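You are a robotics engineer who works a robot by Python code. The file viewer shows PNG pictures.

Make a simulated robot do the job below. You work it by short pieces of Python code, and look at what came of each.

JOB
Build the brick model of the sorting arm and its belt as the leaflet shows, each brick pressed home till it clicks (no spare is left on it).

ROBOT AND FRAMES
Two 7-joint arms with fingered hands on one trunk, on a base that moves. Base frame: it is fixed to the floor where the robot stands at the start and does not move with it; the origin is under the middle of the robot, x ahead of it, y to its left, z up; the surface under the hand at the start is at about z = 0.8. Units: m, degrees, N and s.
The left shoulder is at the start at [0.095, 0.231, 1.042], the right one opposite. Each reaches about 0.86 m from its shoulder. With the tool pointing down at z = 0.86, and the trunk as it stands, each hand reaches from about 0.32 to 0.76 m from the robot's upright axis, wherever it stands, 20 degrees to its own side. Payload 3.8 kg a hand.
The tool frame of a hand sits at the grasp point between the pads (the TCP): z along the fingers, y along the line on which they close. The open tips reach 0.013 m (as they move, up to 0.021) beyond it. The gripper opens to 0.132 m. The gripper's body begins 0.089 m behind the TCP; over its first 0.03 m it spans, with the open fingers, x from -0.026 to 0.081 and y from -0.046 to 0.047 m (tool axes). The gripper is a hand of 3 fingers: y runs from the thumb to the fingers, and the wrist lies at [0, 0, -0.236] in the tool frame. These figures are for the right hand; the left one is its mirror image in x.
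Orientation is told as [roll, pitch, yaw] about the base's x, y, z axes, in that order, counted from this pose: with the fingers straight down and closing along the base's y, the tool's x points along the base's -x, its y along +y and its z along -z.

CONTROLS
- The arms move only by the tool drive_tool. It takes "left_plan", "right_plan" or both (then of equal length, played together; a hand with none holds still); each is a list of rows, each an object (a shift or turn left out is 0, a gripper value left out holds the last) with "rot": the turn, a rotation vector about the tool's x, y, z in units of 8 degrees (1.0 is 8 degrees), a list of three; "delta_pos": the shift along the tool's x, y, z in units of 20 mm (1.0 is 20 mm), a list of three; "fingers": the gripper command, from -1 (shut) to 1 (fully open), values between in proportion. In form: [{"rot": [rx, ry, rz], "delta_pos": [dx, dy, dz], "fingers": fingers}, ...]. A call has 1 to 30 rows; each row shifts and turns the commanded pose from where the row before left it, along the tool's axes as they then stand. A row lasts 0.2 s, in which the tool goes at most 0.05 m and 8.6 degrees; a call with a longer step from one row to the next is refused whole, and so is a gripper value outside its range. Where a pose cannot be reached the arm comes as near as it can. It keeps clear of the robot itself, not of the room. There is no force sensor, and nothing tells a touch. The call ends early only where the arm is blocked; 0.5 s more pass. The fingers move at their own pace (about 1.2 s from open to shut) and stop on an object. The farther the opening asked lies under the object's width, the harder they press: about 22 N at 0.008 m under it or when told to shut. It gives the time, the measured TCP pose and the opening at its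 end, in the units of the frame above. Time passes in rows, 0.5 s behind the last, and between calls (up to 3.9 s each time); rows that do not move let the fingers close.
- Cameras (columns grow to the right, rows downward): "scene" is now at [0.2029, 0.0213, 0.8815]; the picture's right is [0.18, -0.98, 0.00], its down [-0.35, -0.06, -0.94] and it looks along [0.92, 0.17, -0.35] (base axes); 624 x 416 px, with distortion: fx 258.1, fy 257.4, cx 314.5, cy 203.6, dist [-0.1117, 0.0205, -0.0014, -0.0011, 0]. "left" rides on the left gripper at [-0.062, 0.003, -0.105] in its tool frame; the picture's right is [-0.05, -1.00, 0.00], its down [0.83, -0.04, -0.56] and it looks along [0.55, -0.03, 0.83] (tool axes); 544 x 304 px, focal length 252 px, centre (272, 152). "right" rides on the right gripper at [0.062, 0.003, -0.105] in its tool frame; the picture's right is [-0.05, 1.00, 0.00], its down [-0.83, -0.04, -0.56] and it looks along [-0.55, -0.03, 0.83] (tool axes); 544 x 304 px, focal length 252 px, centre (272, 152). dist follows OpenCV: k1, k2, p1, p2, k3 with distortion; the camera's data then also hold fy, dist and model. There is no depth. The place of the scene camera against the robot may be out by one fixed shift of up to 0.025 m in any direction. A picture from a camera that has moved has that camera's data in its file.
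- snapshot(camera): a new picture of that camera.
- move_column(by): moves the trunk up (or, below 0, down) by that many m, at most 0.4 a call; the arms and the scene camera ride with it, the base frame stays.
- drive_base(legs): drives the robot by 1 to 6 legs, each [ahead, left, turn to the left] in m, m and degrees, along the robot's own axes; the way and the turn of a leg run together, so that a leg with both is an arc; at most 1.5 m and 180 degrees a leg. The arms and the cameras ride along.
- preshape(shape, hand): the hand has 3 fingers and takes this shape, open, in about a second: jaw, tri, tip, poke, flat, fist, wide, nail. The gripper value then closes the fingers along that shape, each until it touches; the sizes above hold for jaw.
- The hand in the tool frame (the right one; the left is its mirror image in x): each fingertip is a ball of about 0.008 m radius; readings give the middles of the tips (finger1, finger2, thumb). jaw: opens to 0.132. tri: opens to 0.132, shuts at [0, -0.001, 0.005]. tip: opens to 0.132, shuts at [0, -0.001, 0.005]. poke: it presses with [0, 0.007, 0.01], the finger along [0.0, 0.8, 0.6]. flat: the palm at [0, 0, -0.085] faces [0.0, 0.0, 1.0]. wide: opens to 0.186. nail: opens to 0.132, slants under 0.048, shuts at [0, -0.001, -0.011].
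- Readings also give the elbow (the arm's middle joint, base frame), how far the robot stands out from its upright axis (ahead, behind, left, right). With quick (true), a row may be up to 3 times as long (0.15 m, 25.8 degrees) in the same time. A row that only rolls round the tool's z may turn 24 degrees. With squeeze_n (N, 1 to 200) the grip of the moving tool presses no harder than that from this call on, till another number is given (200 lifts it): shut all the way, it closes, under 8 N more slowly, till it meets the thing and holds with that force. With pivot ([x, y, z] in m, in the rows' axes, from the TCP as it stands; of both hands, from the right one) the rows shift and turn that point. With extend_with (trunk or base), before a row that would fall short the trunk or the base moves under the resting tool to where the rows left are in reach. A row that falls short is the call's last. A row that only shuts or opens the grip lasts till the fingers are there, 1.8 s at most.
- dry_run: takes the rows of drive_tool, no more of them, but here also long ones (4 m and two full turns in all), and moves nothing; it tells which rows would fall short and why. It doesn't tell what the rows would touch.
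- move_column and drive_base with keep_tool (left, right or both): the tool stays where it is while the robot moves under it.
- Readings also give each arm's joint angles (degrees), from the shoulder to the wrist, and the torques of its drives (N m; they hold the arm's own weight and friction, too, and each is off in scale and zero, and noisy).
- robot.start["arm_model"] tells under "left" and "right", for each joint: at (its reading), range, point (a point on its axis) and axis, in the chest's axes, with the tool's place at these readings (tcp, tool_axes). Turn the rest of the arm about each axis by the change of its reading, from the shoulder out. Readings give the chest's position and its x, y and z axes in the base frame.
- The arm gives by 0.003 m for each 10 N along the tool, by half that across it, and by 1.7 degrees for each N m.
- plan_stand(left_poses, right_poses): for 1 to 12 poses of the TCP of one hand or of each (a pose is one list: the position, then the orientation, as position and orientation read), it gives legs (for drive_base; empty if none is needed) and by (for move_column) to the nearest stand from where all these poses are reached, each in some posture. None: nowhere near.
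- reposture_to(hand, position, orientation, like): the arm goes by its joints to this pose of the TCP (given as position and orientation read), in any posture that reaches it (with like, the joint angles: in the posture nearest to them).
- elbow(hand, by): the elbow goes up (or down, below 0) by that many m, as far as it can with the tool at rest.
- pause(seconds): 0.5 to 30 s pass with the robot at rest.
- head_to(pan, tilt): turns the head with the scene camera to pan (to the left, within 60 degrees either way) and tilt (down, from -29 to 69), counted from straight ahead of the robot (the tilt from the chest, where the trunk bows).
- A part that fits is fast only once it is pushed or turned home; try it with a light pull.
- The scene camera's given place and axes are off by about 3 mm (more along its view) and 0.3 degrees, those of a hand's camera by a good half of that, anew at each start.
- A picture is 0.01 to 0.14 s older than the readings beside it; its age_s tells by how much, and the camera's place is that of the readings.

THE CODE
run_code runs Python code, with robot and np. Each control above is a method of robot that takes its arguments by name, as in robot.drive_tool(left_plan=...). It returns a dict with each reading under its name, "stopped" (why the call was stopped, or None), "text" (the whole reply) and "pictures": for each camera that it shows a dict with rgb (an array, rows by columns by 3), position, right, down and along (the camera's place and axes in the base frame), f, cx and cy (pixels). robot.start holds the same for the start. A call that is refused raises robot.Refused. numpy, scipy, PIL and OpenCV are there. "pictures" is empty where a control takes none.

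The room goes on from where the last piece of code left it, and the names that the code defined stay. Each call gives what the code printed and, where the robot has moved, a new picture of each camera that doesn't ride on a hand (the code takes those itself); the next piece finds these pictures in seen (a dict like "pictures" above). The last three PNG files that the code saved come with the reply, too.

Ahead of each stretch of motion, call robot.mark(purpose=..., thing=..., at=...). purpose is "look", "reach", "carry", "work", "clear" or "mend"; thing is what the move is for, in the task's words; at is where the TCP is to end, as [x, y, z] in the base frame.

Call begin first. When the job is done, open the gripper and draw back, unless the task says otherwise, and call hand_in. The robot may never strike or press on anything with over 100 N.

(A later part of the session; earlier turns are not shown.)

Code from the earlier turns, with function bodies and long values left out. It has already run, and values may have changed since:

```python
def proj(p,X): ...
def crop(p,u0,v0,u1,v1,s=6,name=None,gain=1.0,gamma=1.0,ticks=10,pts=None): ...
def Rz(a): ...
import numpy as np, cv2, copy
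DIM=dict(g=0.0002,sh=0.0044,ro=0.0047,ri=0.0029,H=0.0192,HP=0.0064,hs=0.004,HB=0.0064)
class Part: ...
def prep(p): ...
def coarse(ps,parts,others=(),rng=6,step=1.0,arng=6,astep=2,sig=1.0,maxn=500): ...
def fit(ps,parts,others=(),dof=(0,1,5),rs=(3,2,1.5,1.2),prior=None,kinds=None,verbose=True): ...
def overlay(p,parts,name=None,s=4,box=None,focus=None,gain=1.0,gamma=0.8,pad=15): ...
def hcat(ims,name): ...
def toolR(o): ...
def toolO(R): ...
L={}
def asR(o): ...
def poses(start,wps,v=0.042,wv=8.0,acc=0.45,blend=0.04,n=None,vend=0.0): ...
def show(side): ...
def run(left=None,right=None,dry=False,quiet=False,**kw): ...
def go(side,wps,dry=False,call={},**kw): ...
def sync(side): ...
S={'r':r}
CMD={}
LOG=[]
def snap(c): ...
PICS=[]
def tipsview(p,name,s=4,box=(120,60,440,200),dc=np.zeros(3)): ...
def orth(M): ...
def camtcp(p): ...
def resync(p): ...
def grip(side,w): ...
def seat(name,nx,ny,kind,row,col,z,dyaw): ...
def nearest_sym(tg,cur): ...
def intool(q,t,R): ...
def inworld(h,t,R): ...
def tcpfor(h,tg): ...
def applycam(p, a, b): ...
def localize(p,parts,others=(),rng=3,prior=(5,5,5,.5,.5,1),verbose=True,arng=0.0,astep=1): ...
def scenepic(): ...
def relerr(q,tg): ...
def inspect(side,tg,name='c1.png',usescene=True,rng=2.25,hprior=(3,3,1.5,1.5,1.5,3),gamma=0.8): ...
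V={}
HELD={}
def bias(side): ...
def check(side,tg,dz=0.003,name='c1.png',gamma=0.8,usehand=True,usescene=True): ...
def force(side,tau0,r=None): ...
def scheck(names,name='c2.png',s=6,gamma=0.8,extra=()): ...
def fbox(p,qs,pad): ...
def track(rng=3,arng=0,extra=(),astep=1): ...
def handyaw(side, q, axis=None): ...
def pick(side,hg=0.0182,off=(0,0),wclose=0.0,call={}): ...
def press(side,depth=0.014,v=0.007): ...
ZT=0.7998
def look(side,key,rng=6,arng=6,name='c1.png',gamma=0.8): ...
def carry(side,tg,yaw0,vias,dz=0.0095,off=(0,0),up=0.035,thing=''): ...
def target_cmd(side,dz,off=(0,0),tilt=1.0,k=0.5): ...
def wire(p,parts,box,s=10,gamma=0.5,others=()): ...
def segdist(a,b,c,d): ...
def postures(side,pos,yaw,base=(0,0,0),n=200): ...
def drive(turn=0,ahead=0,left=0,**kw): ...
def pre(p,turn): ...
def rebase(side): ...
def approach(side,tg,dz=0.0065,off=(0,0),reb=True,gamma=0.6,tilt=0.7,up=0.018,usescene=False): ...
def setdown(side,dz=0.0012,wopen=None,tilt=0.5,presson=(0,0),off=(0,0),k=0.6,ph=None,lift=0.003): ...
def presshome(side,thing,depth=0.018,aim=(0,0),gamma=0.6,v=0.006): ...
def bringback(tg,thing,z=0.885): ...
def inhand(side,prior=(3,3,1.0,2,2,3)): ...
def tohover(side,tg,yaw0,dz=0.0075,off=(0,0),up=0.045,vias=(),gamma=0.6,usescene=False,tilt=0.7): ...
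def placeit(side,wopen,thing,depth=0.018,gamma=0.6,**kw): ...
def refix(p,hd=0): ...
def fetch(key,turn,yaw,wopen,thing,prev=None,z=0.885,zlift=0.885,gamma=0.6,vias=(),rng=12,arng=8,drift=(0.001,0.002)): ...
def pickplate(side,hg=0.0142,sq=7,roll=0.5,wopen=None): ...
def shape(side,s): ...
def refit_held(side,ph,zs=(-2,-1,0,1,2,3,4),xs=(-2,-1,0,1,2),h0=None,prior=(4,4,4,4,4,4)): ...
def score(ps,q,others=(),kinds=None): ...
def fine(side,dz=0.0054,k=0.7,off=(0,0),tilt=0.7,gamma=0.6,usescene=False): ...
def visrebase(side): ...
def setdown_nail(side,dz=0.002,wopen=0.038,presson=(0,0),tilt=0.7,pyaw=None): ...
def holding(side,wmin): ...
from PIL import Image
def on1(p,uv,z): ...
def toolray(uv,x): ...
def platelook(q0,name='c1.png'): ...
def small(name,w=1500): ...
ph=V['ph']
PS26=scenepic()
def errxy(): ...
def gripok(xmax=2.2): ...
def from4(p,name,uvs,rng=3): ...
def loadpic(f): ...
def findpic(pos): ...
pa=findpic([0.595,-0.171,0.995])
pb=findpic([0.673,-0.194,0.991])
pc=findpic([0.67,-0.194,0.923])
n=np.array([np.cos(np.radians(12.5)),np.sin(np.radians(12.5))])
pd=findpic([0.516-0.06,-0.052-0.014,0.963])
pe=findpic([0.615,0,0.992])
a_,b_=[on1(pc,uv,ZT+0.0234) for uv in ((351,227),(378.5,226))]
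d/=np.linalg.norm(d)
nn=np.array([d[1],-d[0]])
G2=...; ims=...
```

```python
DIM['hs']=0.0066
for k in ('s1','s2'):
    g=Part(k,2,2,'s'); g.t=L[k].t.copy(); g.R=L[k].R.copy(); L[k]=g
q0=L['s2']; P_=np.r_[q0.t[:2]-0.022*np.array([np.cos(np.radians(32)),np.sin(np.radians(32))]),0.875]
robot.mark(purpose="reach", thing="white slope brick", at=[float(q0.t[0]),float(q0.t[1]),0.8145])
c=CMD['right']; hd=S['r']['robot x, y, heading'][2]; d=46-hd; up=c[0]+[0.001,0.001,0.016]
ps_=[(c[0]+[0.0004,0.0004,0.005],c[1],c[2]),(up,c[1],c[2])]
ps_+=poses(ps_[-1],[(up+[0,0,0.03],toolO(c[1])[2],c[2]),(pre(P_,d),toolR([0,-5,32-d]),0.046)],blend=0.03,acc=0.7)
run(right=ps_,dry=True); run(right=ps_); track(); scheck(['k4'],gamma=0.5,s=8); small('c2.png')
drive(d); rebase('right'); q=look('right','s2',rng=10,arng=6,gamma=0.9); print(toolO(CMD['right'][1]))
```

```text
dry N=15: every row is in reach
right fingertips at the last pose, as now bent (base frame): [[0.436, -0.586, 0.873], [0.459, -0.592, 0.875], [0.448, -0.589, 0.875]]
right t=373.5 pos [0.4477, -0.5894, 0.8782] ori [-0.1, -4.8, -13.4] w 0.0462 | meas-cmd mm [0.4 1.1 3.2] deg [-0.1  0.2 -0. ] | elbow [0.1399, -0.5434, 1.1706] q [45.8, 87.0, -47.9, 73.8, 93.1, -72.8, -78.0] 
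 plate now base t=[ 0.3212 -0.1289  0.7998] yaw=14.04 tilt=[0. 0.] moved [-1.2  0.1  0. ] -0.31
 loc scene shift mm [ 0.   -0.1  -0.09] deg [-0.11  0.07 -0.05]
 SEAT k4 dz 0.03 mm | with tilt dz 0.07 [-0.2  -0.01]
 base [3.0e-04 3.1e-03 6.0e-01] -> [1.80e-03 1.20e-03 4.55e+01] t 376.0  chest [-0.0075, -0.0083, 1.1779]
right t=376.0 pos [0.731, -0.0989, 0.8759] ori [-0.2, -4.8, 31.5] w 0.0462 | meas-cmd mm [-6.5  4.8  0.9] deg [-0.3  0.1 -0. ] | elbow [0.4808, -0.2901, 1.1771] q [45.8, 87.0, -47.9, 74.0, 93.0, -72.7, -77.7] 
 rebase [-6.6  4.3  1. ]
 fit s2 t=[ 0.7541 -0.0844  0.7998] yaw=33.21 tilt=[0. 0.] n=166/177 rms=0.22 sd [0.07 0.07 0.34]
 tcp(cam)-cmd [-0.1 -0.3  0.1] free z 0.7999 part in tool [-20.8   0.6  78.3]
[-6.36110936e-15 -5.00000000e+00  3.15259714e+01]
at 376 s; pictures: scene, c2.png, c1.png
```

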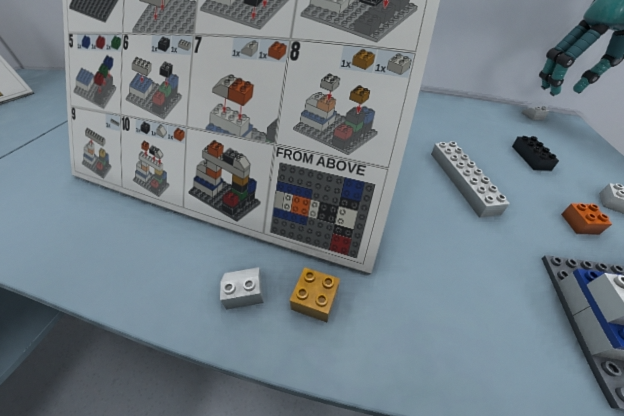

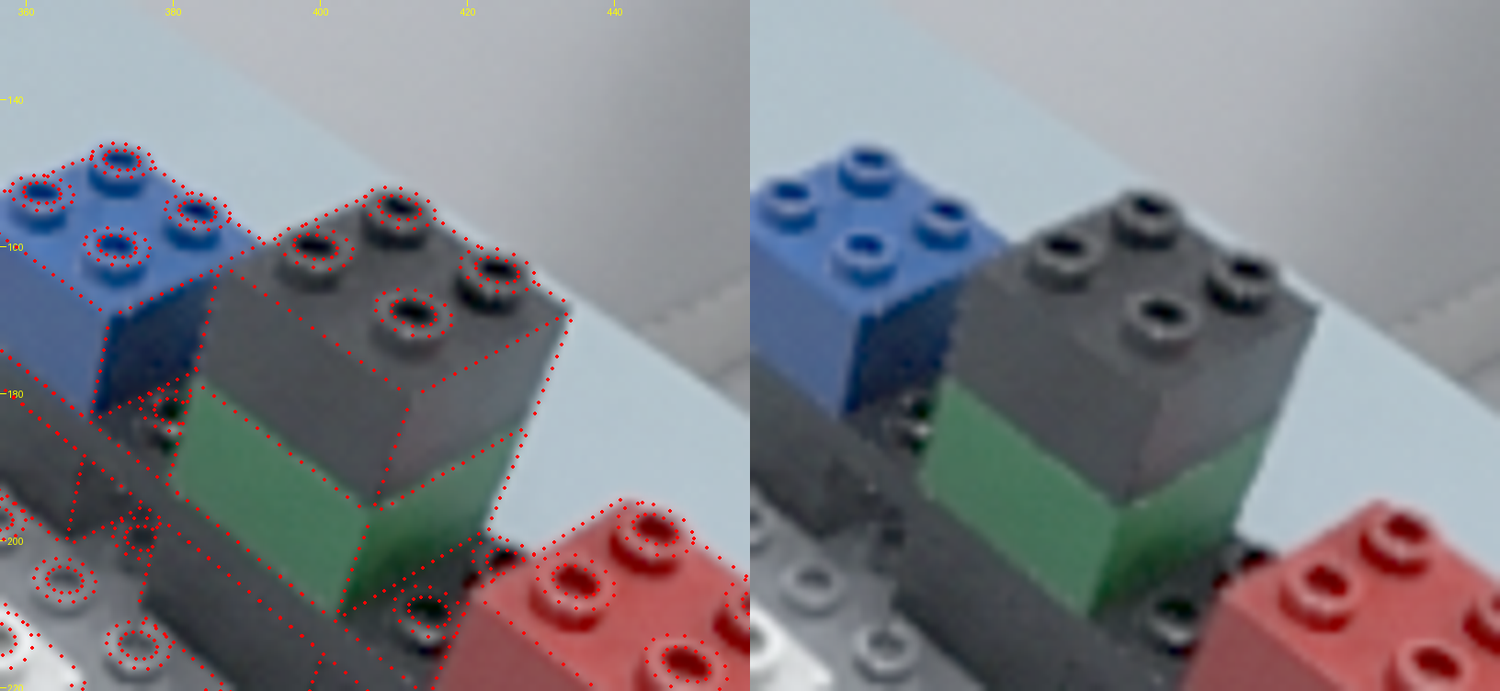

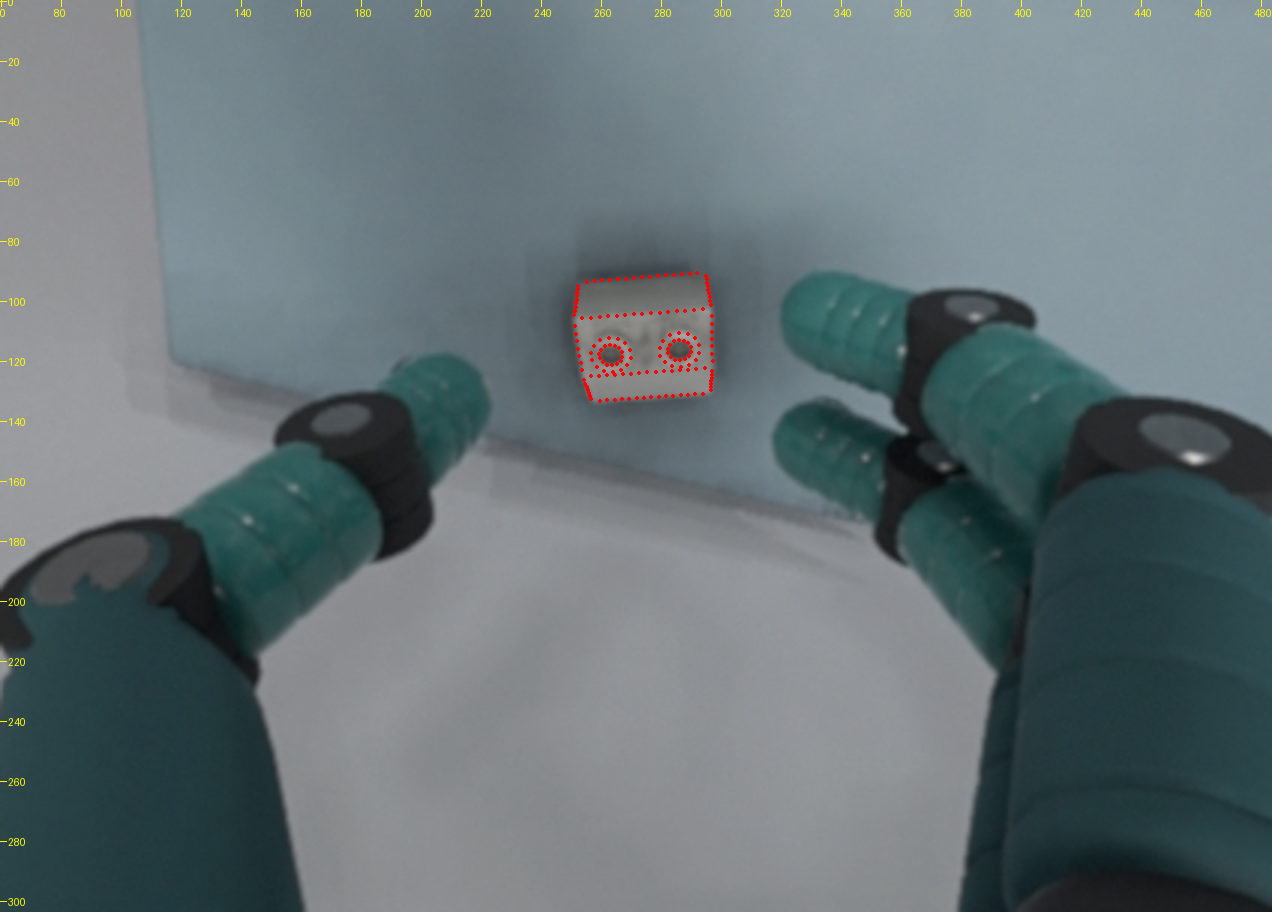

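```python
def slopegoal(q,R,c=-0.0023,h=0.0098): return q.t+q.R@np.array([c,0,h])-R@np.array([0,0.0003,0.005])
def slopedown(pitch=0.0,above=0.002):
    q=V['lq']; c=CMD['right']; R2=toolR([0,pitch,toolO(c[1])[2]+((q.yaw-toolO(V['lR'])[2]+90)%180-90)]); goal=slopegoal(q,R2)+[0,0,above]
    ps_=poses(c,[(goal+[0,0,0.028],R2,None),(goal+[0,0,0.002],R2,None)],v=0.022,blend=0.015)+[(goal,R2,c[2])]
    V['T0']=np.array(S['r']['right_joint torques']); run(right=ps_)
    ph=snap('right'); t,R=camtcp(ph); g=coarse([ph],[q],rng=3,step=0.75,arng=2,astep=1); g=fit([ph],g,dof=(0,1,5),verbose=False); gz=fit([ph],g,dof=(0,1,2,5))[0]
    tips=np.array(S['r']['right_fingertips']); print('tips in part frame (table z)',np.round([(g[0].R.T@(t+R@x-g[0].t))*1e3 for x in tips],1)); print('tips in part frame (free z)',np.round([(gz.R.T@(t+R@x-gz.t))*1e3 for x in tips],1))
    print('tcp-cmd',np.round((t-CMD['right'][0])*1e3,1),force('right',V['T0']))
    overlay(ph,[gz],'c1.png',4,box=[140,40,400,240],gamma=0.9); V.update(g=gz,gt=t,gR=R)
slopedown(-5); print(S['r']['stands out'])
```

```text
right t=377.8 pos [0.7531, -0.0867, 0.8178] ori [0.0, -4.8, 32.8] w 0.0462 | meas-cmd mm [ 1.1 -0.5  1.2] deg [-0.1  0.2 -0.4] | elbow [0.4933, -0.2527, 1.1303] q [47.2, 76.7, -49.3, 60.9, 89.0, -70.2, -84.4] 
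 fit s2 t=[ 0.7546 -0.0849  0.8001] yaw=33.40 tilt=[0. 0.] n=163/178 rms=0.32 sd [0.13 0.09 0.2  0.27]
tips in part frame (table z) [[-14.   29.7  10.5]
 [  9.8  29.3  13.3]
 [ -2.8 -32.8  13.8]]
tips in part frame (free z) [[-13.8  29.7  10.2]
 [ 10.   29.3  13. ]
 [ -2.5 -32.8  13.4]]
tcp-cmd [ 1.1 -0.9  0.3] [-0.9 -1.4  0.9]
[0.522, 0.28, 0.51, 0.668]
at 378 s; pictures: scene, c1.png
```

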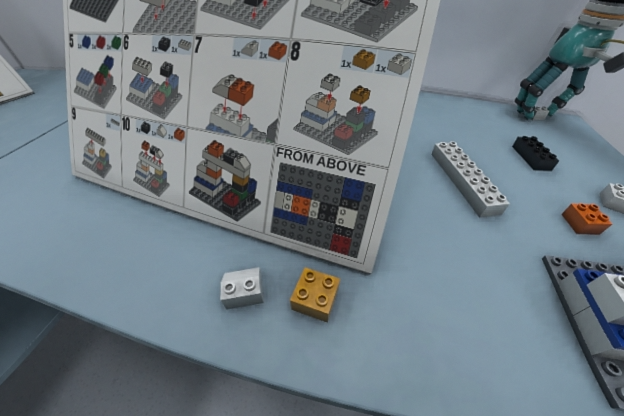

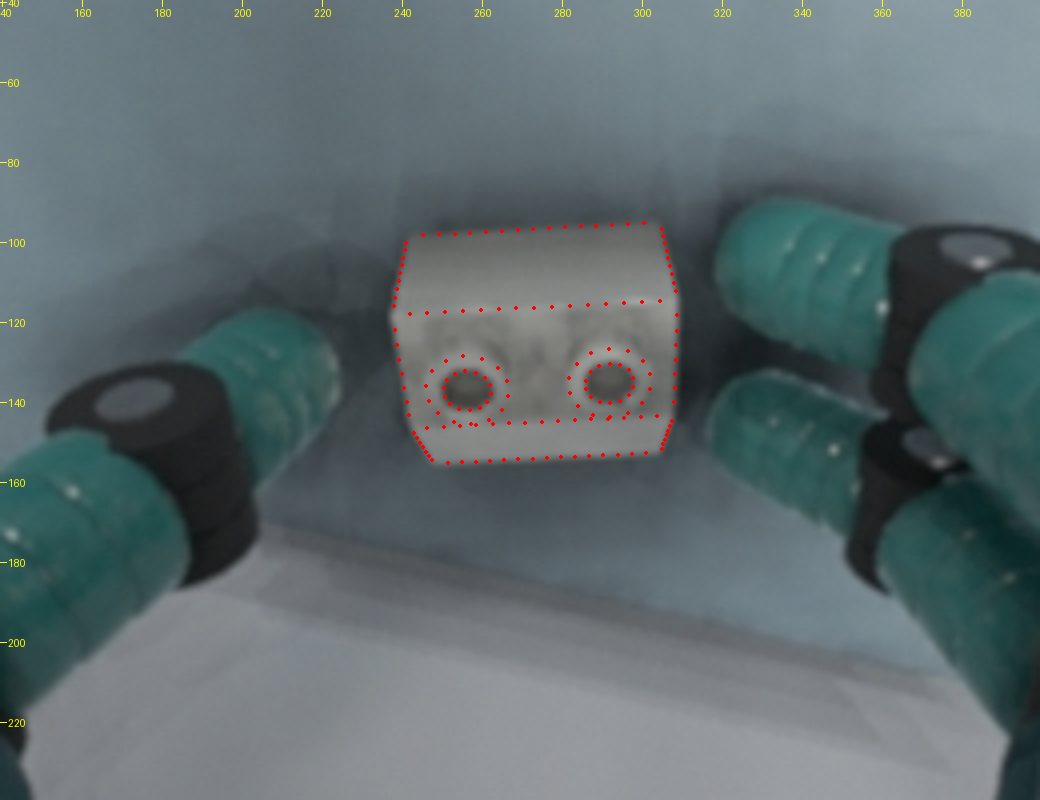

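```python
def slopeclose(d,wclose=0.0235):
    c=CMD['right']; p=c[0]+V['g'].R@np.array(d)
    run(right=[(p,c[1],c[2]),(p,c[1],wclose)]); ph=snap('right'); t,R=camtcp(ph)
    g=coarse([ph],[V['g']],rng=3,step=0.75,arng=2,astep=1); g=fit([ph],g,dof=range(6),prior=(5,5,1.5,1,1,5),rs=(2.5,1.5,1.2))[0]
    tips=np.array(S['r']['right_fingertips']); print('tips in part frame',np.round([(g.R.T@(t+R@x-g.t))*1e3 for x in tips],1),force('right',V['T0']))
    HELD['right']=intool(g,t,R); print(' held',np.round(HELD['right'].t*1e3,2),np.round(np.degrees(HELD['right'].R[:2,2]),2))
    overlay(ph,[g],'c1.png',4,box=[140,40,400,240],gamma=0.9)
slopeclose([-0.0006,0.0010,-0.0024])
```

```text
right t=378.8 pos [0.7523, -0.0861, 0.815] ori [0.0, -4.8, 32.8] w 0.0303 | meas-cmd mm [ 1.4 -0.4  0.8] deg [-0.1  0.2 -0.4] | elbow [0.4909, -0.2542, 1.1308] q [46.8, 76.8, -49.3, 61.6, 89.0, -69.9, -83.9] 
 fit s2 t=[ 0.7548 -0.0848  0.8007] yaw=32.31 tilt=[-0.93  0.47] n=139/147 rms=0.33 sd [0.24 0.12 0.3  0.28 0.24 0.36]
tips in part frame [[-15.9  21.2   8.1]
 [  8.6  21.9  11.8]
 [ -3.1 -21.5  10.6]] [-1.  -1.1  0.7]
 held [-2.51 -0.93 14.46] [-4.29  0.86]
at 379 s; pictures: scene, c1.png
```

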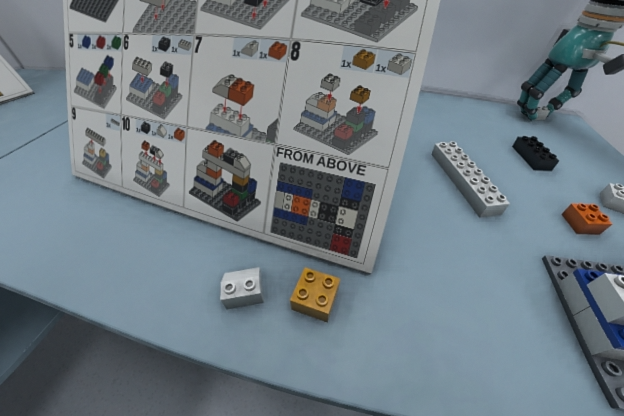

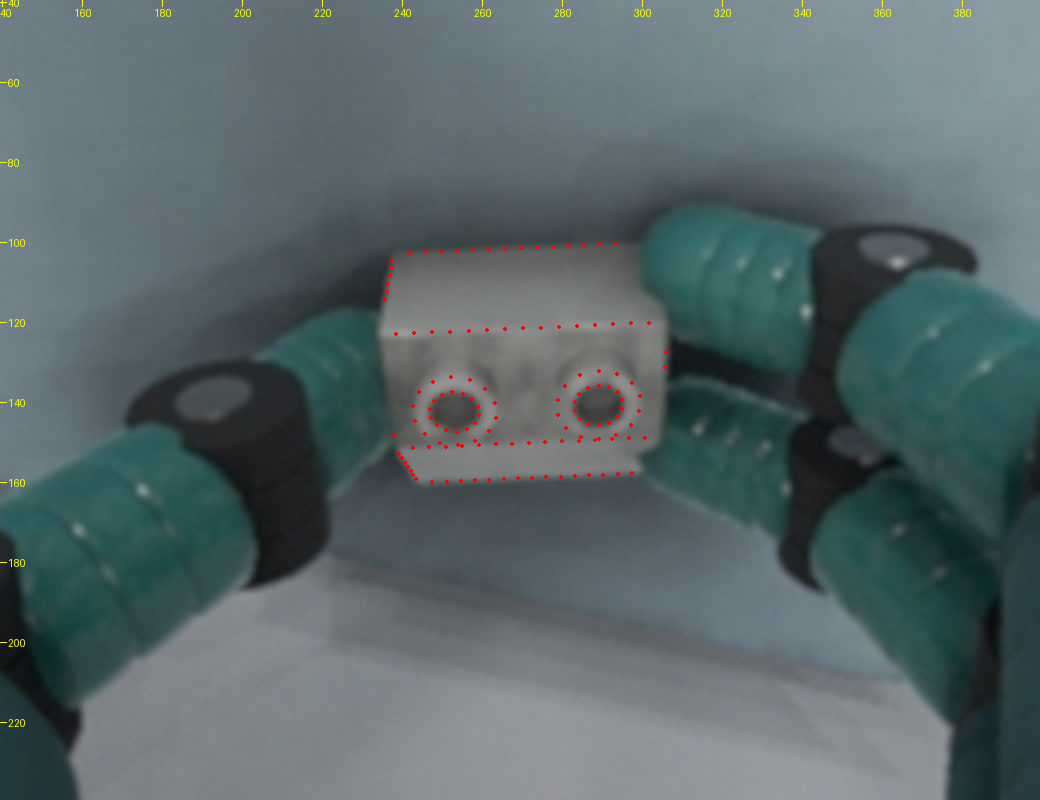

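```python
tg=seat('s2',2,2,'s',3.5,0.5,0.0448,90)
robot.mark(purpose="carry", thing="white slope brick", at=[float(x) for x in tg.t+[0,0,0.018]])
c=CMD['right']; ps_=poses(c,[(c[0]+[-0.003,-0.001,0.022],None,None),([0.665,-0.125,0.85],toolR([0,-5,45]),None)],v=0.03,blend=0.015)
run(right=ps_); print(S['r']['right_fingertips']); holding('right',0.026)
ph=inhand('right',prior=(3,3,1.5,3,3,4)); print(HELD['right'].yaw); overlay(ph,[inworld(HELD['right'],*camtcp(ph))],'c1.png',4,box=[140,40,400,240],gamma=0.9)
```

```text
right t=380.6 pos [0.6644, -0.1257, 0.8513] ori [-0.3, -4.8, 45.1] w 0.0236 | meas-cmd mm [-0.6 -0.7  1.3] deg [-0.4 -0.1  0.1] | elbow [0.4556, -0.3313, 1.2047] q [31.3, 96.9, -45.4, 92.2, 96.2, -61.0, -83.5] 
[[0.0123, 0.0192, 0.005], [-0.0124, 0.0192, 0.0049], [0.0, -0.0209, 0.0042]]
Traceback (most recent call last):
  File "code145", line 4, in <module>
    run(right=ps_); print(S['r']['right_fingertips']); holding('right',0.026)
                                                       ~~~~~~~^^^^^^^^^^^^^^^
  File "code79", line 8, in holding
    if w<wmin: raise RuntimeError('grip lost: width %.4f'%w)
               ^^^^^^^^^^^^^^^^^^^^^^^^^^^^^^^^^^^^^^^^^^^^^
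RuntimeError: grip lost: width 0.0236
at 381 s; pictures: scene
```

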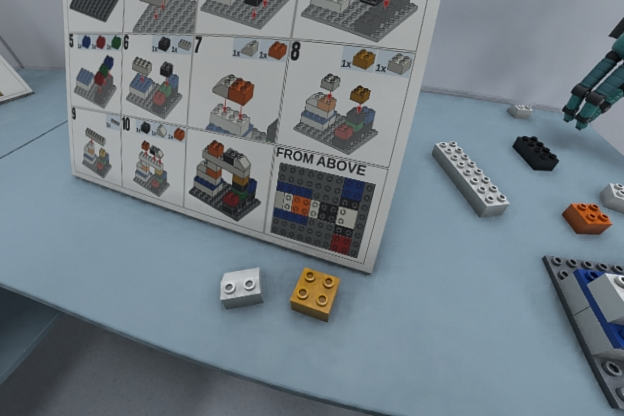

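```python
ph=snap('right'); ps=scenepic(); Image.fromarray(ph['rgb']).resize((544*2,304*2),Image.LANCZOS).save('c1.png'); crop(ps,495,90,555,130,14,'c2.png',1.0,1.0,10)
```

```text
at 381 s; pictures: c1.png, c2.png
```

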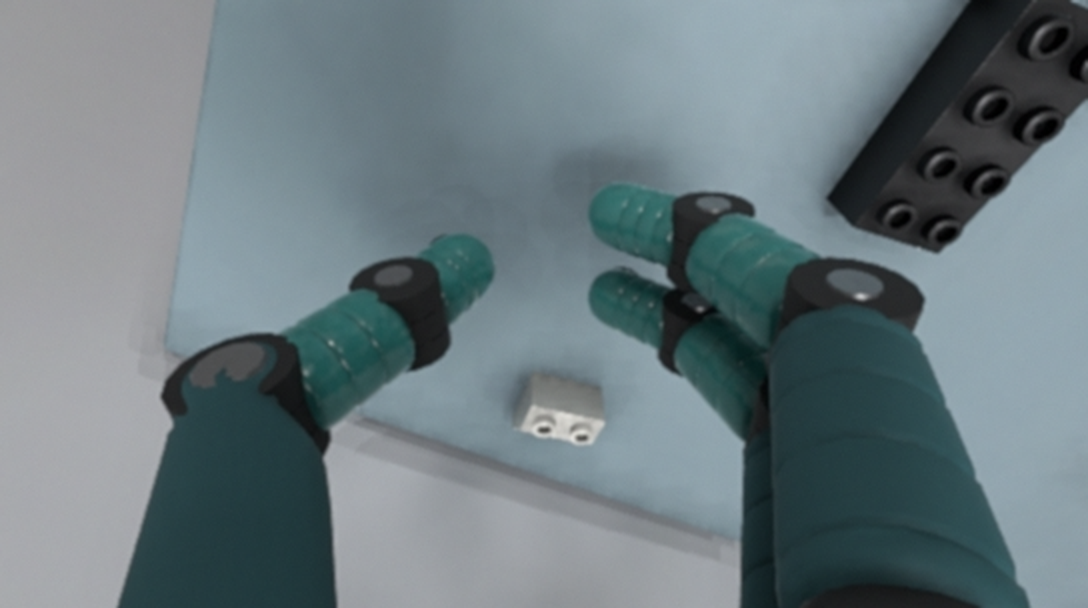

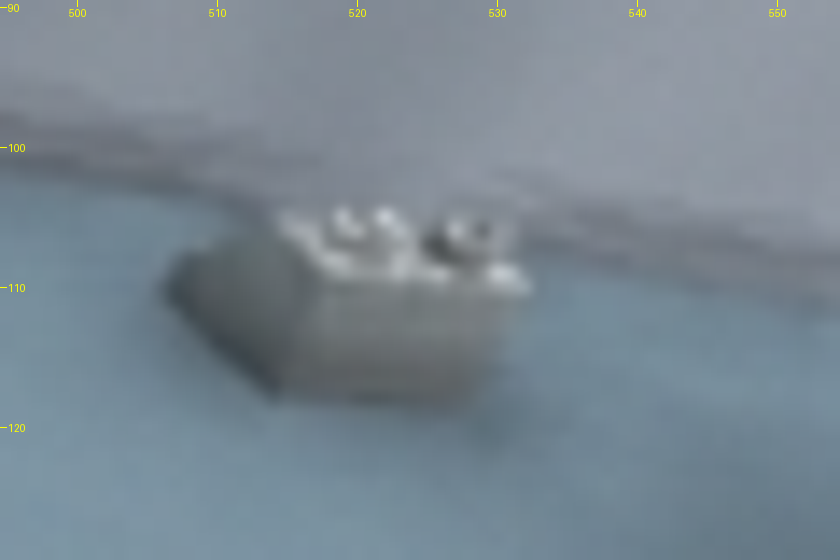

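```python
a_,b_=[on1(ph,uv,ZT+0.0234) for uv in ((272,214),(291,217.5))]; d=(b_-a_)[:2]; d/=np.linalg.norm(d); nn=np.array([d[1],-d[0]])
g=L['s2'].copy(); g.t=np.r_[((a_+b_)/2)[:2]+0.008*nn,ZT]; g.R=Rz(np.degrees(np.arctan2(nn[1],nn[0]))); prep(ph)
g=fit([ph],coarse([ph],[g],rng=3,arng=6),dof=(0,1,5))[0]; L['s2']=g; overlay(ph,[g],'c1.png',8,focus=[g],pad=20,gamma=0.9)
e=[on1(ph,uv,ZT) for uv in ((84,173),(180,208),(280,238),(365,268))]; print(np.round(e,4),[round(float(x[:2]@n),4) for x in e],'slope',round(float(g.t[:2]@n),4))
# lip height and ridge from the close picture in the hand
pg=PICS[-5] 
for p_ in PICS[-8:]: print(p_['cam'],np.round(p_['position'],3))
```

```text
fit s2 t=[ 0.741  -0.0501  0.7998] yaw=23.64 tilt=[0. 0.] n=160/178 rms=0.35 sd [0.12 0.12 0.52]
[[ 0.8225 -0.1903  0.7998]
 [ 0.8094 -0.1098  0.7998]
 [ 0.7826 -0.0077  0.7998]
 [ 0.7599  0.1113  0.7998]] [0.7618, 0.7665, 0.7624, 0.766] slope 0.7126
scene [ 0.202 -0.032  1.019]
scene [ 0.202 -0.032  1.019]
right [ 0.669 -0.134  0.976]
right [ 0.669 -0.134  0.976]
right [ 0.692 -0.123  0.916]
right [ 0.69  -0.122  0.914]
right [ 0.614 -0.171  0.95 ]
scene [0.165 0.12  1.019]
at 381 s; pictures: c1.png
```

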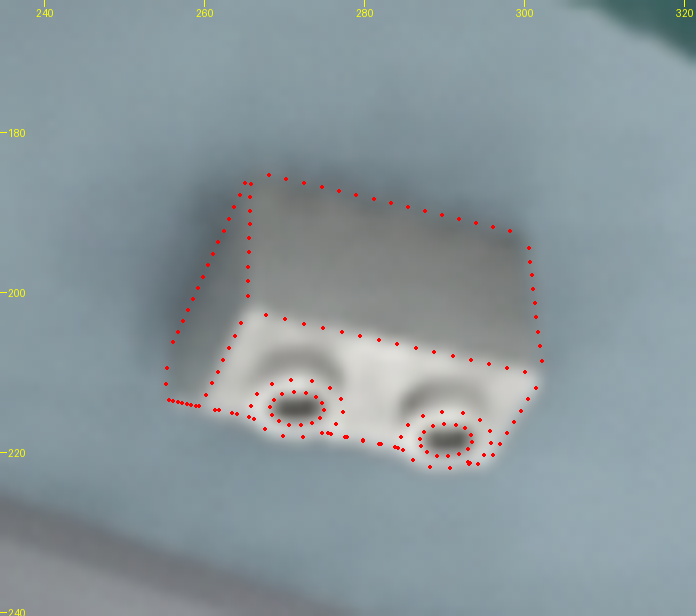

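```python
q=L['s2']; robot.mark(purpose="mend", thing="white slope brick", at=[float(q.t[0]),float(q.t[1]),0.813])
c=CMD['right']; R2=toolR([0,-1,q.yaw]); goal=slopegoal(q,R2,c=-0.0018,h=0.0105)
ps_=poses(c,[(goal+[-0.004,-0.001,0.034],R2,0.046),(goal+[0,0,0.002],R2,None)],v=0.024,blend=0.018)+[(goal,R2,0.046)]
V['T0']=np.array(S['r']['right_joint torques']); run(right=ps_)
def slopelook(q):
    ph=snap('right'); t,R=camtcp(ph); g=coarse([ph],[q],rng=4,step=0.75,arng=4,astep=1); g=fit([ph],g,dof=(0,1,5),verbose=False); gz=fit([ph],g,dof=(0,1,2,5))[0]
    tips=np.array(S['r']['right_fingertips']); print('tips in part frame (table z)',np.round([(g[0].R.T@(t+R@x-g[0].t))*1e3 for x in tips],1).tolist()); print('tips in part frame (free z)',np.round([(gz.R.T@(t+R@x-gz.t))*1e3 for x in tips],1).tolist())
    print('tcp-cmd',np.round((t-CMD['right'][0])*1e3,1),force('right',V['T0']),'yaw diff',round(gz.yaw-toolO(R)[2],2))
    overlay(ph,[gz],'c1.png',4,box=[140,40,400,240],gamma=0.9); V.update(g=gz,gt=t,gR=R)
slopelook(q); print(S['r']['stands out'])
```

```text
right t=382.8 pos [0.7401, -0.0514, 0.8159] ori [0.0, -0.8, 23.4] w 0.0454 | meas-cmd mm [ 0.7 -0.3  0.6] deg [-0.1  0.2 -0.2] | elbow [0.5006, -0.2222, 1.12] q [52.1, 71.7, -50.4, 58.4, 85.9, -76.4, -71.9] 
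 fit s2 t=[ 0.7395 -0.0512  0.8004] yaw=23.93 tilt=[0. 0.] n=169/177 rms=0.28 sd [0.12 0.07 0.21 0.26]
tips in part frame (table z) [[-11.8, 31.5, 10.3], [10.8, 31.0, 10.6], [-0.7, -31.8, 12.1]]
tips in part frame (free z) [[-11.5, 31.5, 9.7], [11.1, 31.0, 10.0], [-0.4, -31.9, 11.5]]
tcp-cmd [-0.3  0.   0.2] [-0.3 -5.1 -1.7] yaw diff 0.4
[0.526, 0.28, 0.51, 0.632]
at 383 s; pictures: scene, c1.png
```

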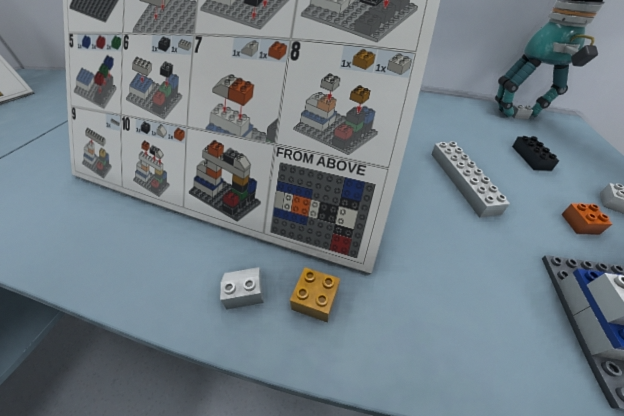

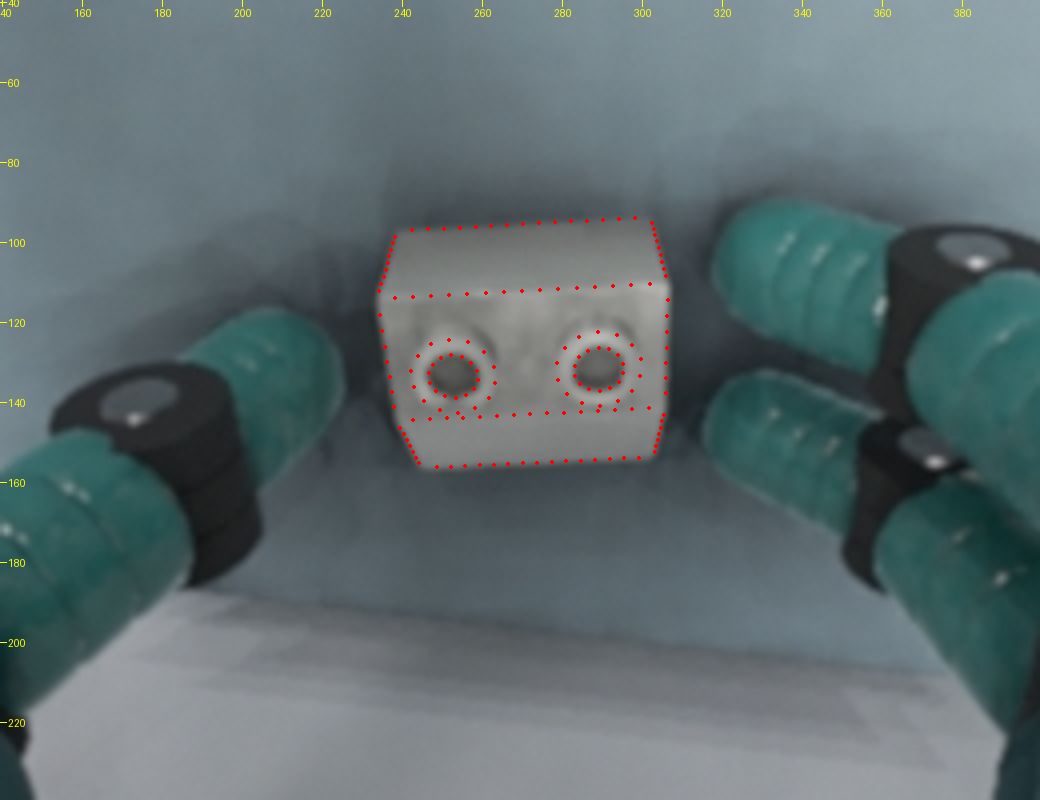

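```python
ph=PICS[-1]; t,R=camtcp(ph)
def ballpts(p,c,r=0.008):
    o=np.array(p['position']); d=(c-o)/np.linalg.norm(c-o); u=np.cross(d,[0,0,1.]); u/=np.linalg.norm(u); v=np.cross(d,u); a=np.linspace(0,2*np.pi,40)
    return proj(p,c+r*(np.cos(a)[:,None]*u+np.sin(a)[:,None]*v))
tips=np.array([[0.012,0.031,0.005],[-0.012,0.031,0.005],[0,-0.032,0.004]]); print(S['r']['right_fingertips'])
pts=np.vstack([ballpts(ph,t+R@x) for x in tips])
crop(ph,170,75,380,185,7,'c1.png',1.0,0.7,10,pts=pts)
```

```text
[[0.0115, 0.0312, 0.0052], [-0.0111, 0.0308, 0.0052], [-0.0001, -0.0321, 0.0037]]
at 383 s; pictures: c1.png
```

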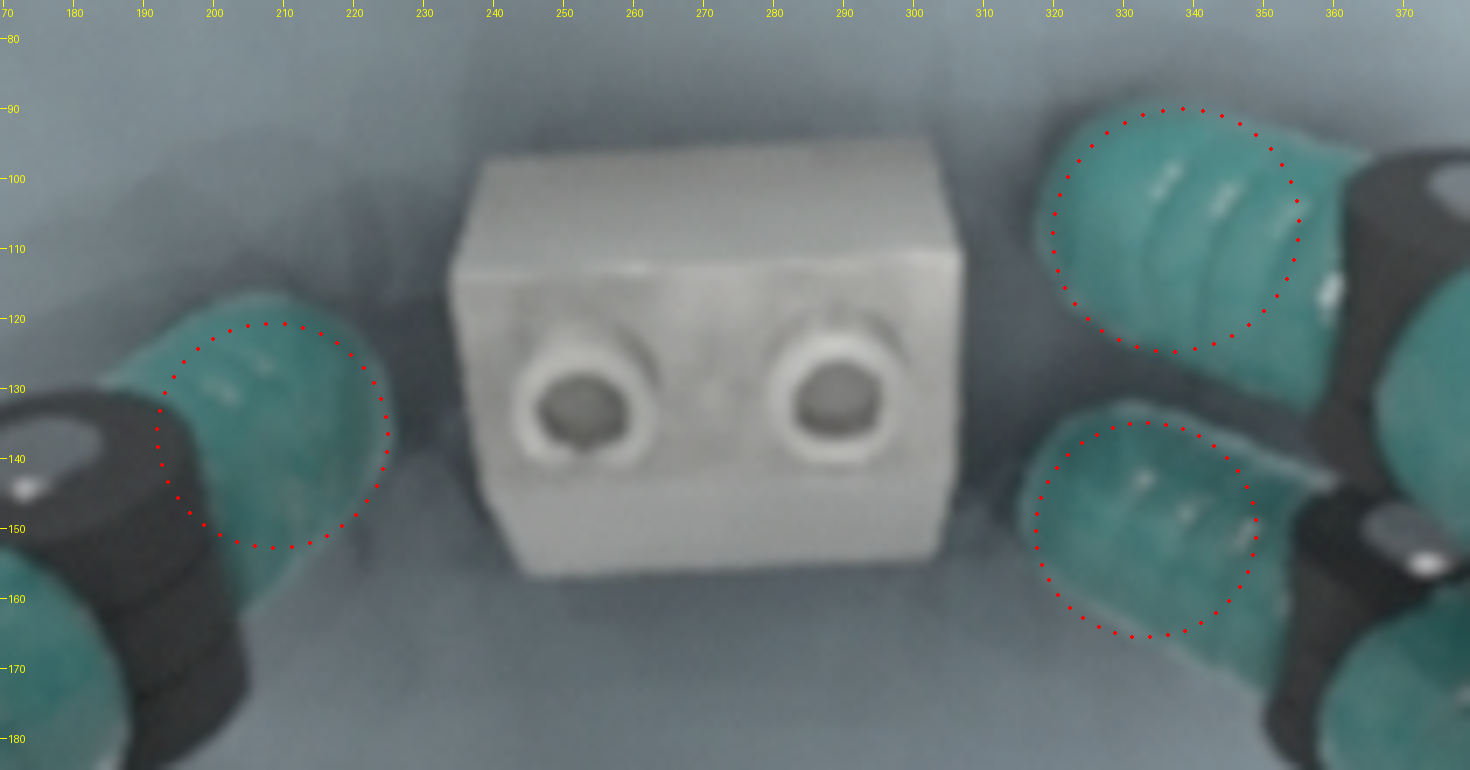

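```python
def slopeclose(d,wclose=0.022,sq=8):
    c=CMD['right']; p=c[0]+V['g'].R@np.array(d); T1=np.array(S['r']['right_joint torques'])
    run(right=[(p,c[1],c[2]),(p,c[1],wclose)],squeeze_n=sq); ph=snap('right'); t,R=camtcp(ph)
    g=coarse([ph],[V['g']],rng=3,step=0.75,arng=2,astep=1); g=fit([ph],g,dof=range(6),prior=(5,5,1.0,0.5,0.5,5),rs=(2.5,1.5,1.2))[0]
    tips=np.array(S['r']['right_fingertips']); print('tips in part frame',np.round([(g.R.T@(t+R@x-g.t))*1e3 for x in tips],1).tolist(),force('right',T1),tips.tolist())
    HELD['right']=intool(g,t,R); print(' held',np.round(HELD['right'].t*1e3,2),np.round(np.degrees(HELD['right'].R[:2,2]),2),HELD['right'].yaw)
    overlay(ph,[g],'c1.png',4,box=[140,40,400,240],gamma=0.9)
slopeclose([-0.0009,0.0,-0.0026])
```

```text
right t=383.7 pos [0.7387, -0.0514, 0.8139] ori [0.0, -0.6, 23.5] w 0.0313 | meas-cmd mm [0.1 0.1 1.2] deg [-0.2  0.4 -0.1] | elbow [0.4999, -0.2236, 1.1208] q [51.8, 71.6, -50.3, 58.4, 86.1, -76.2, -72.0] 
 fit s2 t=[ 0.7397 -0.0519  0.8   ] yaw=22.93 tilt=[-0.39 -0.05] n=140/149 rms=0.26 sd [0.19 0.09 0.28 0.2  0.17 0.32]
tips in part frame [[-12.7, 23.7, 7.6], [10.5, 21.9, 7.4], [-0.8, -21.6, 9.6]] [-0.5  0.9  3.2] [[0.0116, 0.0235, 0.005], [-0.0116, 0.0214, 0.0053], [0.0001, -0.0219, 0.0029]]
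 held [-0.84 -0.39 12.57] [-0.26  0.26] -179.43749304623418
at 384 s; pictures: scene, c1.png
```

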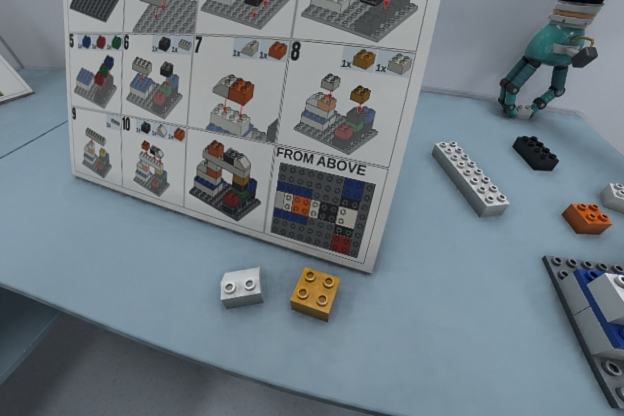

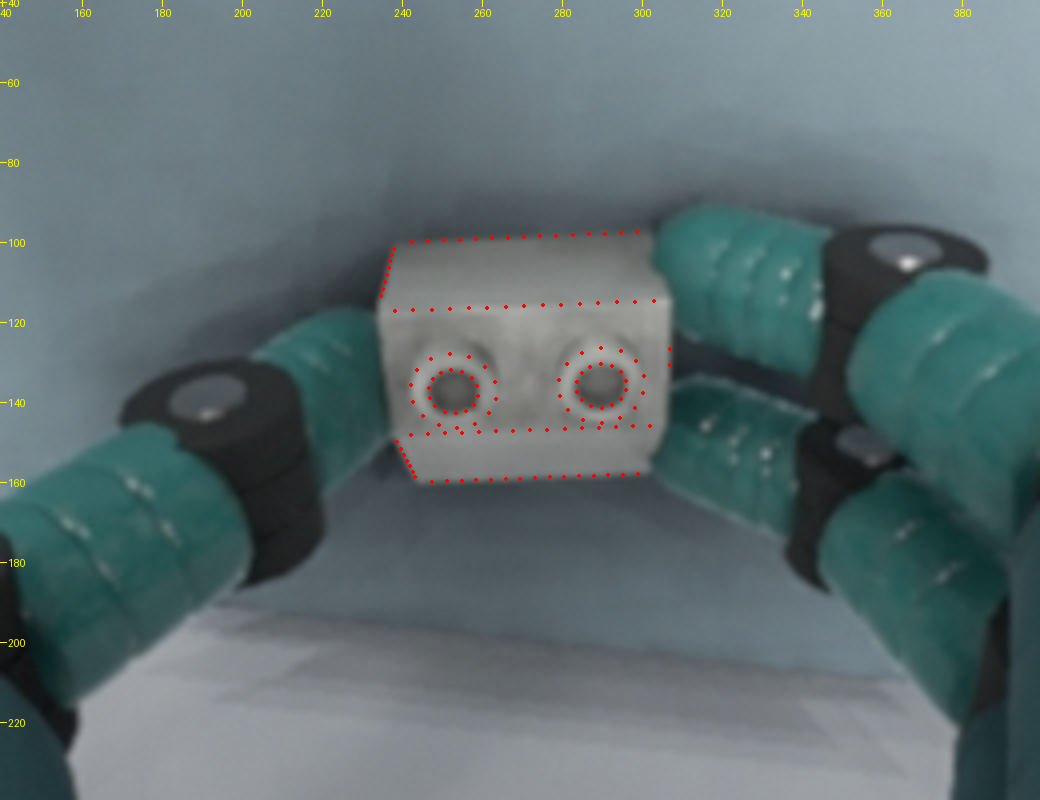

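```python
robot.mark(purpose="carry", thing="white slope brick", at=[float(x) for x in tg.t+[0,0,0.016]])
c=CMD['right']; run(right=[(c[0]+np.array(d),c[1],c[2]) for d in ([0,0,0.002],[-0.001,0,0.006],[-0.003,-0.001,0.011],[-0.005,-0.002,0.014])]); holding('right',0.027)
def heldinfo(name='c1.png'):
    ph=inhand('right',prior=(3,3,1.5,3,3,4)); h=HELD['right']; tips=np.array(S['r']['right_fingertips'])
    print(' yaw',round(h.yaw,2),'tips in part',np.round([(h.R.T@(x-h.t))*1e3 for x in tips],1).tolist()); overlay(ph,[inworld(h,*camtcp(ph))],name,3,box=[140,40,400,240],gamma=0.9)
heldinfo()
```

```text
right t=385.0 pos [0.735, -0.0537, 0.827] ori [-0.3, -0.8, 23.4] w 0.0312 | meas-cmd mm [ 1.4 -0.2  0.3] deg [-0.4  0.1 -0.2] | elbow [0.4982, -0.23, 1.1272] q [51.5, 73.8, -49.7, 61.9, 86.4, -77.2, -70.3] 
 in hand [-1.21 -0.82 13.04] tilt [0.32 1.08]
 yaw -179.5 tips in part [[-13.1, 22.3, 9.0], [10.2, 22.2, 8.1], [-1.1, -21.3, 9.7]]
at 385 s; pictures: scene, c1.png
```

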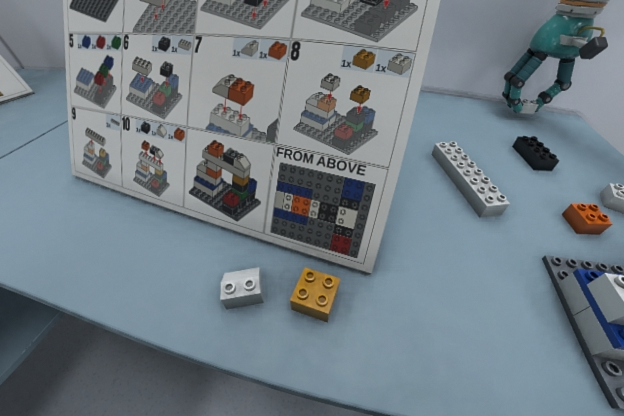

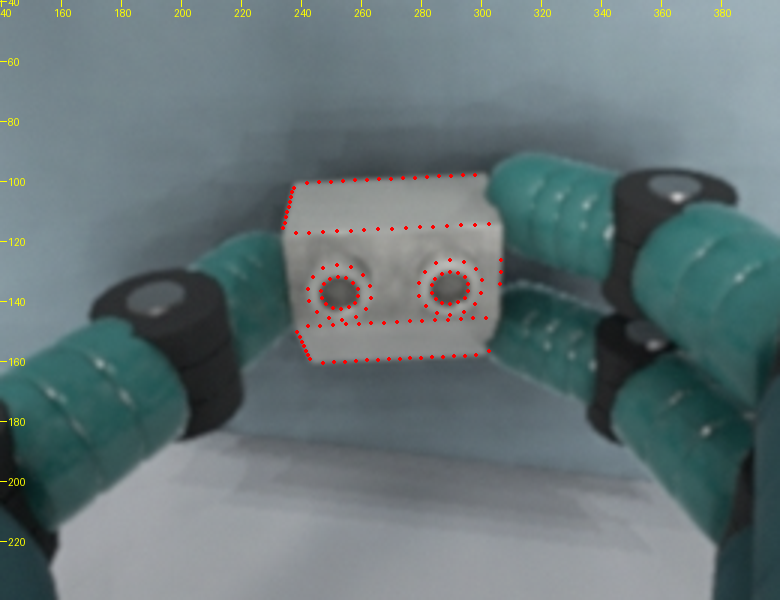

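```python
c=CMD['right']; ps_=poses(c,[(c[0]+[-0.03,-0.012,0.022],None,None),([0.55,-0.115,0.862],toolR([0.5,0,85]),None)],v=0.032,blend=0.025)
run(right=ps_); holding('right',0.027); heldinfo()
```

```text
right t=387.4 pos [0.5508, -0.1156, 0.862] ori [0.7, 0.1, 85.1] w 0.0312 | meas-cmd mm [ 0.8 -0.6  0. ] deg [-0.1  0.2  0.1] | elbow [0.4371, -0.3454, 1.2535] q [27.6, 106.2, -45.8, 116.4, 94.0, -58.7, -105.4] 
 in hand [-1.58 -0.97 13.35] tilt [0.13 1.24]
 yaw -179.34 tips in part [[-13.5, 22.4, 9.4], [9.8, 22.3, 8.5], [-1.4, -21.2, 10.0]]
at 387 s; pictures: scene, c1.png
```

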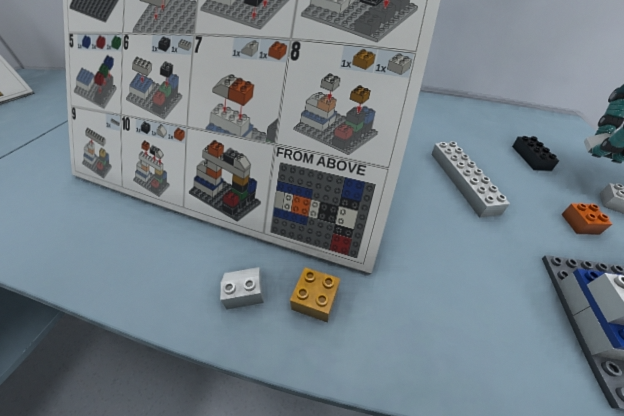

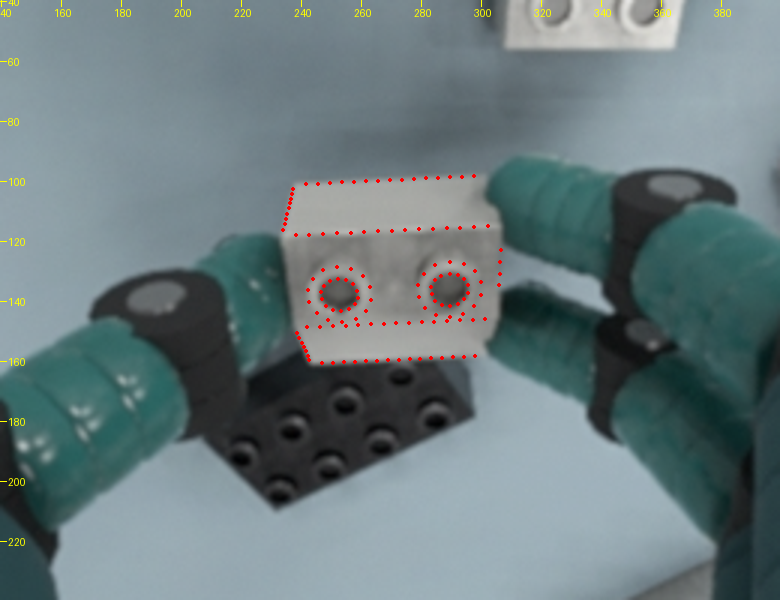

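```python
drive(-S['r']['robot x, y, heading'][2],keep_tool='right'); holding('right',0.027); rebase('right'); track(rng=6,arng=1)
tg=seat('s2',2,2,'s',3.5,0.5,0.0448,90)
q=tohover('right',tg,104,dz=0.0075,up=0.035,vias=[([0.43,-0.09,0.895],None,None)],usescene=True,gamma=0.9,tilt=0.9); small('c1.png')
```

```text
base [1.70e-03 1.20e-03 4.56e+01] -> [ 0.0015  0.0031 -0.3   ] t 394.3  chest [-0.0128, -0.0003, 1.1794]
right t=394.3 pos [0.549, -0.1203, 0.8624] ori [0.6, 0.2, 84.5] w 0.0283 | meas-cmd mm [-1.  -5.3  0.4] deg [-0.2  0.1 -0.5] | elbow [0.3268, -0.3202, 1.1045] q [76.7, 32.7, -59.9, 68.1, 73.3, -90.9, -127.6] 
 rebase [-0.6 -5.1 -0.2]
 plate now base t=[ 0.3213 -0.1286  0.7998] yaw=14.04 tilt=[0. 0.] moved [0.1 0.4 0. ] 0.0
 in hand [-1.27 -0.94 13.79] tilt [-0.58  0.13]
right t=397.0 pos [0.3057, -0.0674, 0.8739] ori [0.3, -0.6, 104.6] w 0.0282 | meas-cmd mm [0.3 0.7 1.6] deg [ 0.   0.2 -0. ] | elbow [0.3045, -0.3651, 1.0863] q [70.0, 40.3, -66.4, 125.3, 72.9, -96.2, -99.7] 
 loc right shift mm [ 2.57 -0.66  0.32] deg [-0.19 -0.02  0.2 ]
 hand only: err v,w,z mm [-1.82  2.24  7.6 ] deg [-0.2   0.16 -0.1 ]
 loc scene shift mm [ 0.01 -0.2  -0.18] deg [-0.09  0.18 -0.06]
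 fit s2 t=[ 0.3034 -0.0649  0.8582] yaw=103.97 tilt=[0.08 0.36] n=210/252 rms=0.31 sd [0.12 0.11 0.14 0.3  0.35 0.32]
 both     : err v,w,z mm [-1.86  2.14  7.64] deg [-0.33  0.16 -0.07]
 in hand [-1.34 -1.06 14.  ] change [-0.06 -0.11  0.21] [ 0.04  0.43 -0.07]
 tcp(vis)-cmd [-2.55  1.51 -0.05] [ 0.11  0.25 -0.14]
at 397 s; pictures: scene, c1.png
```

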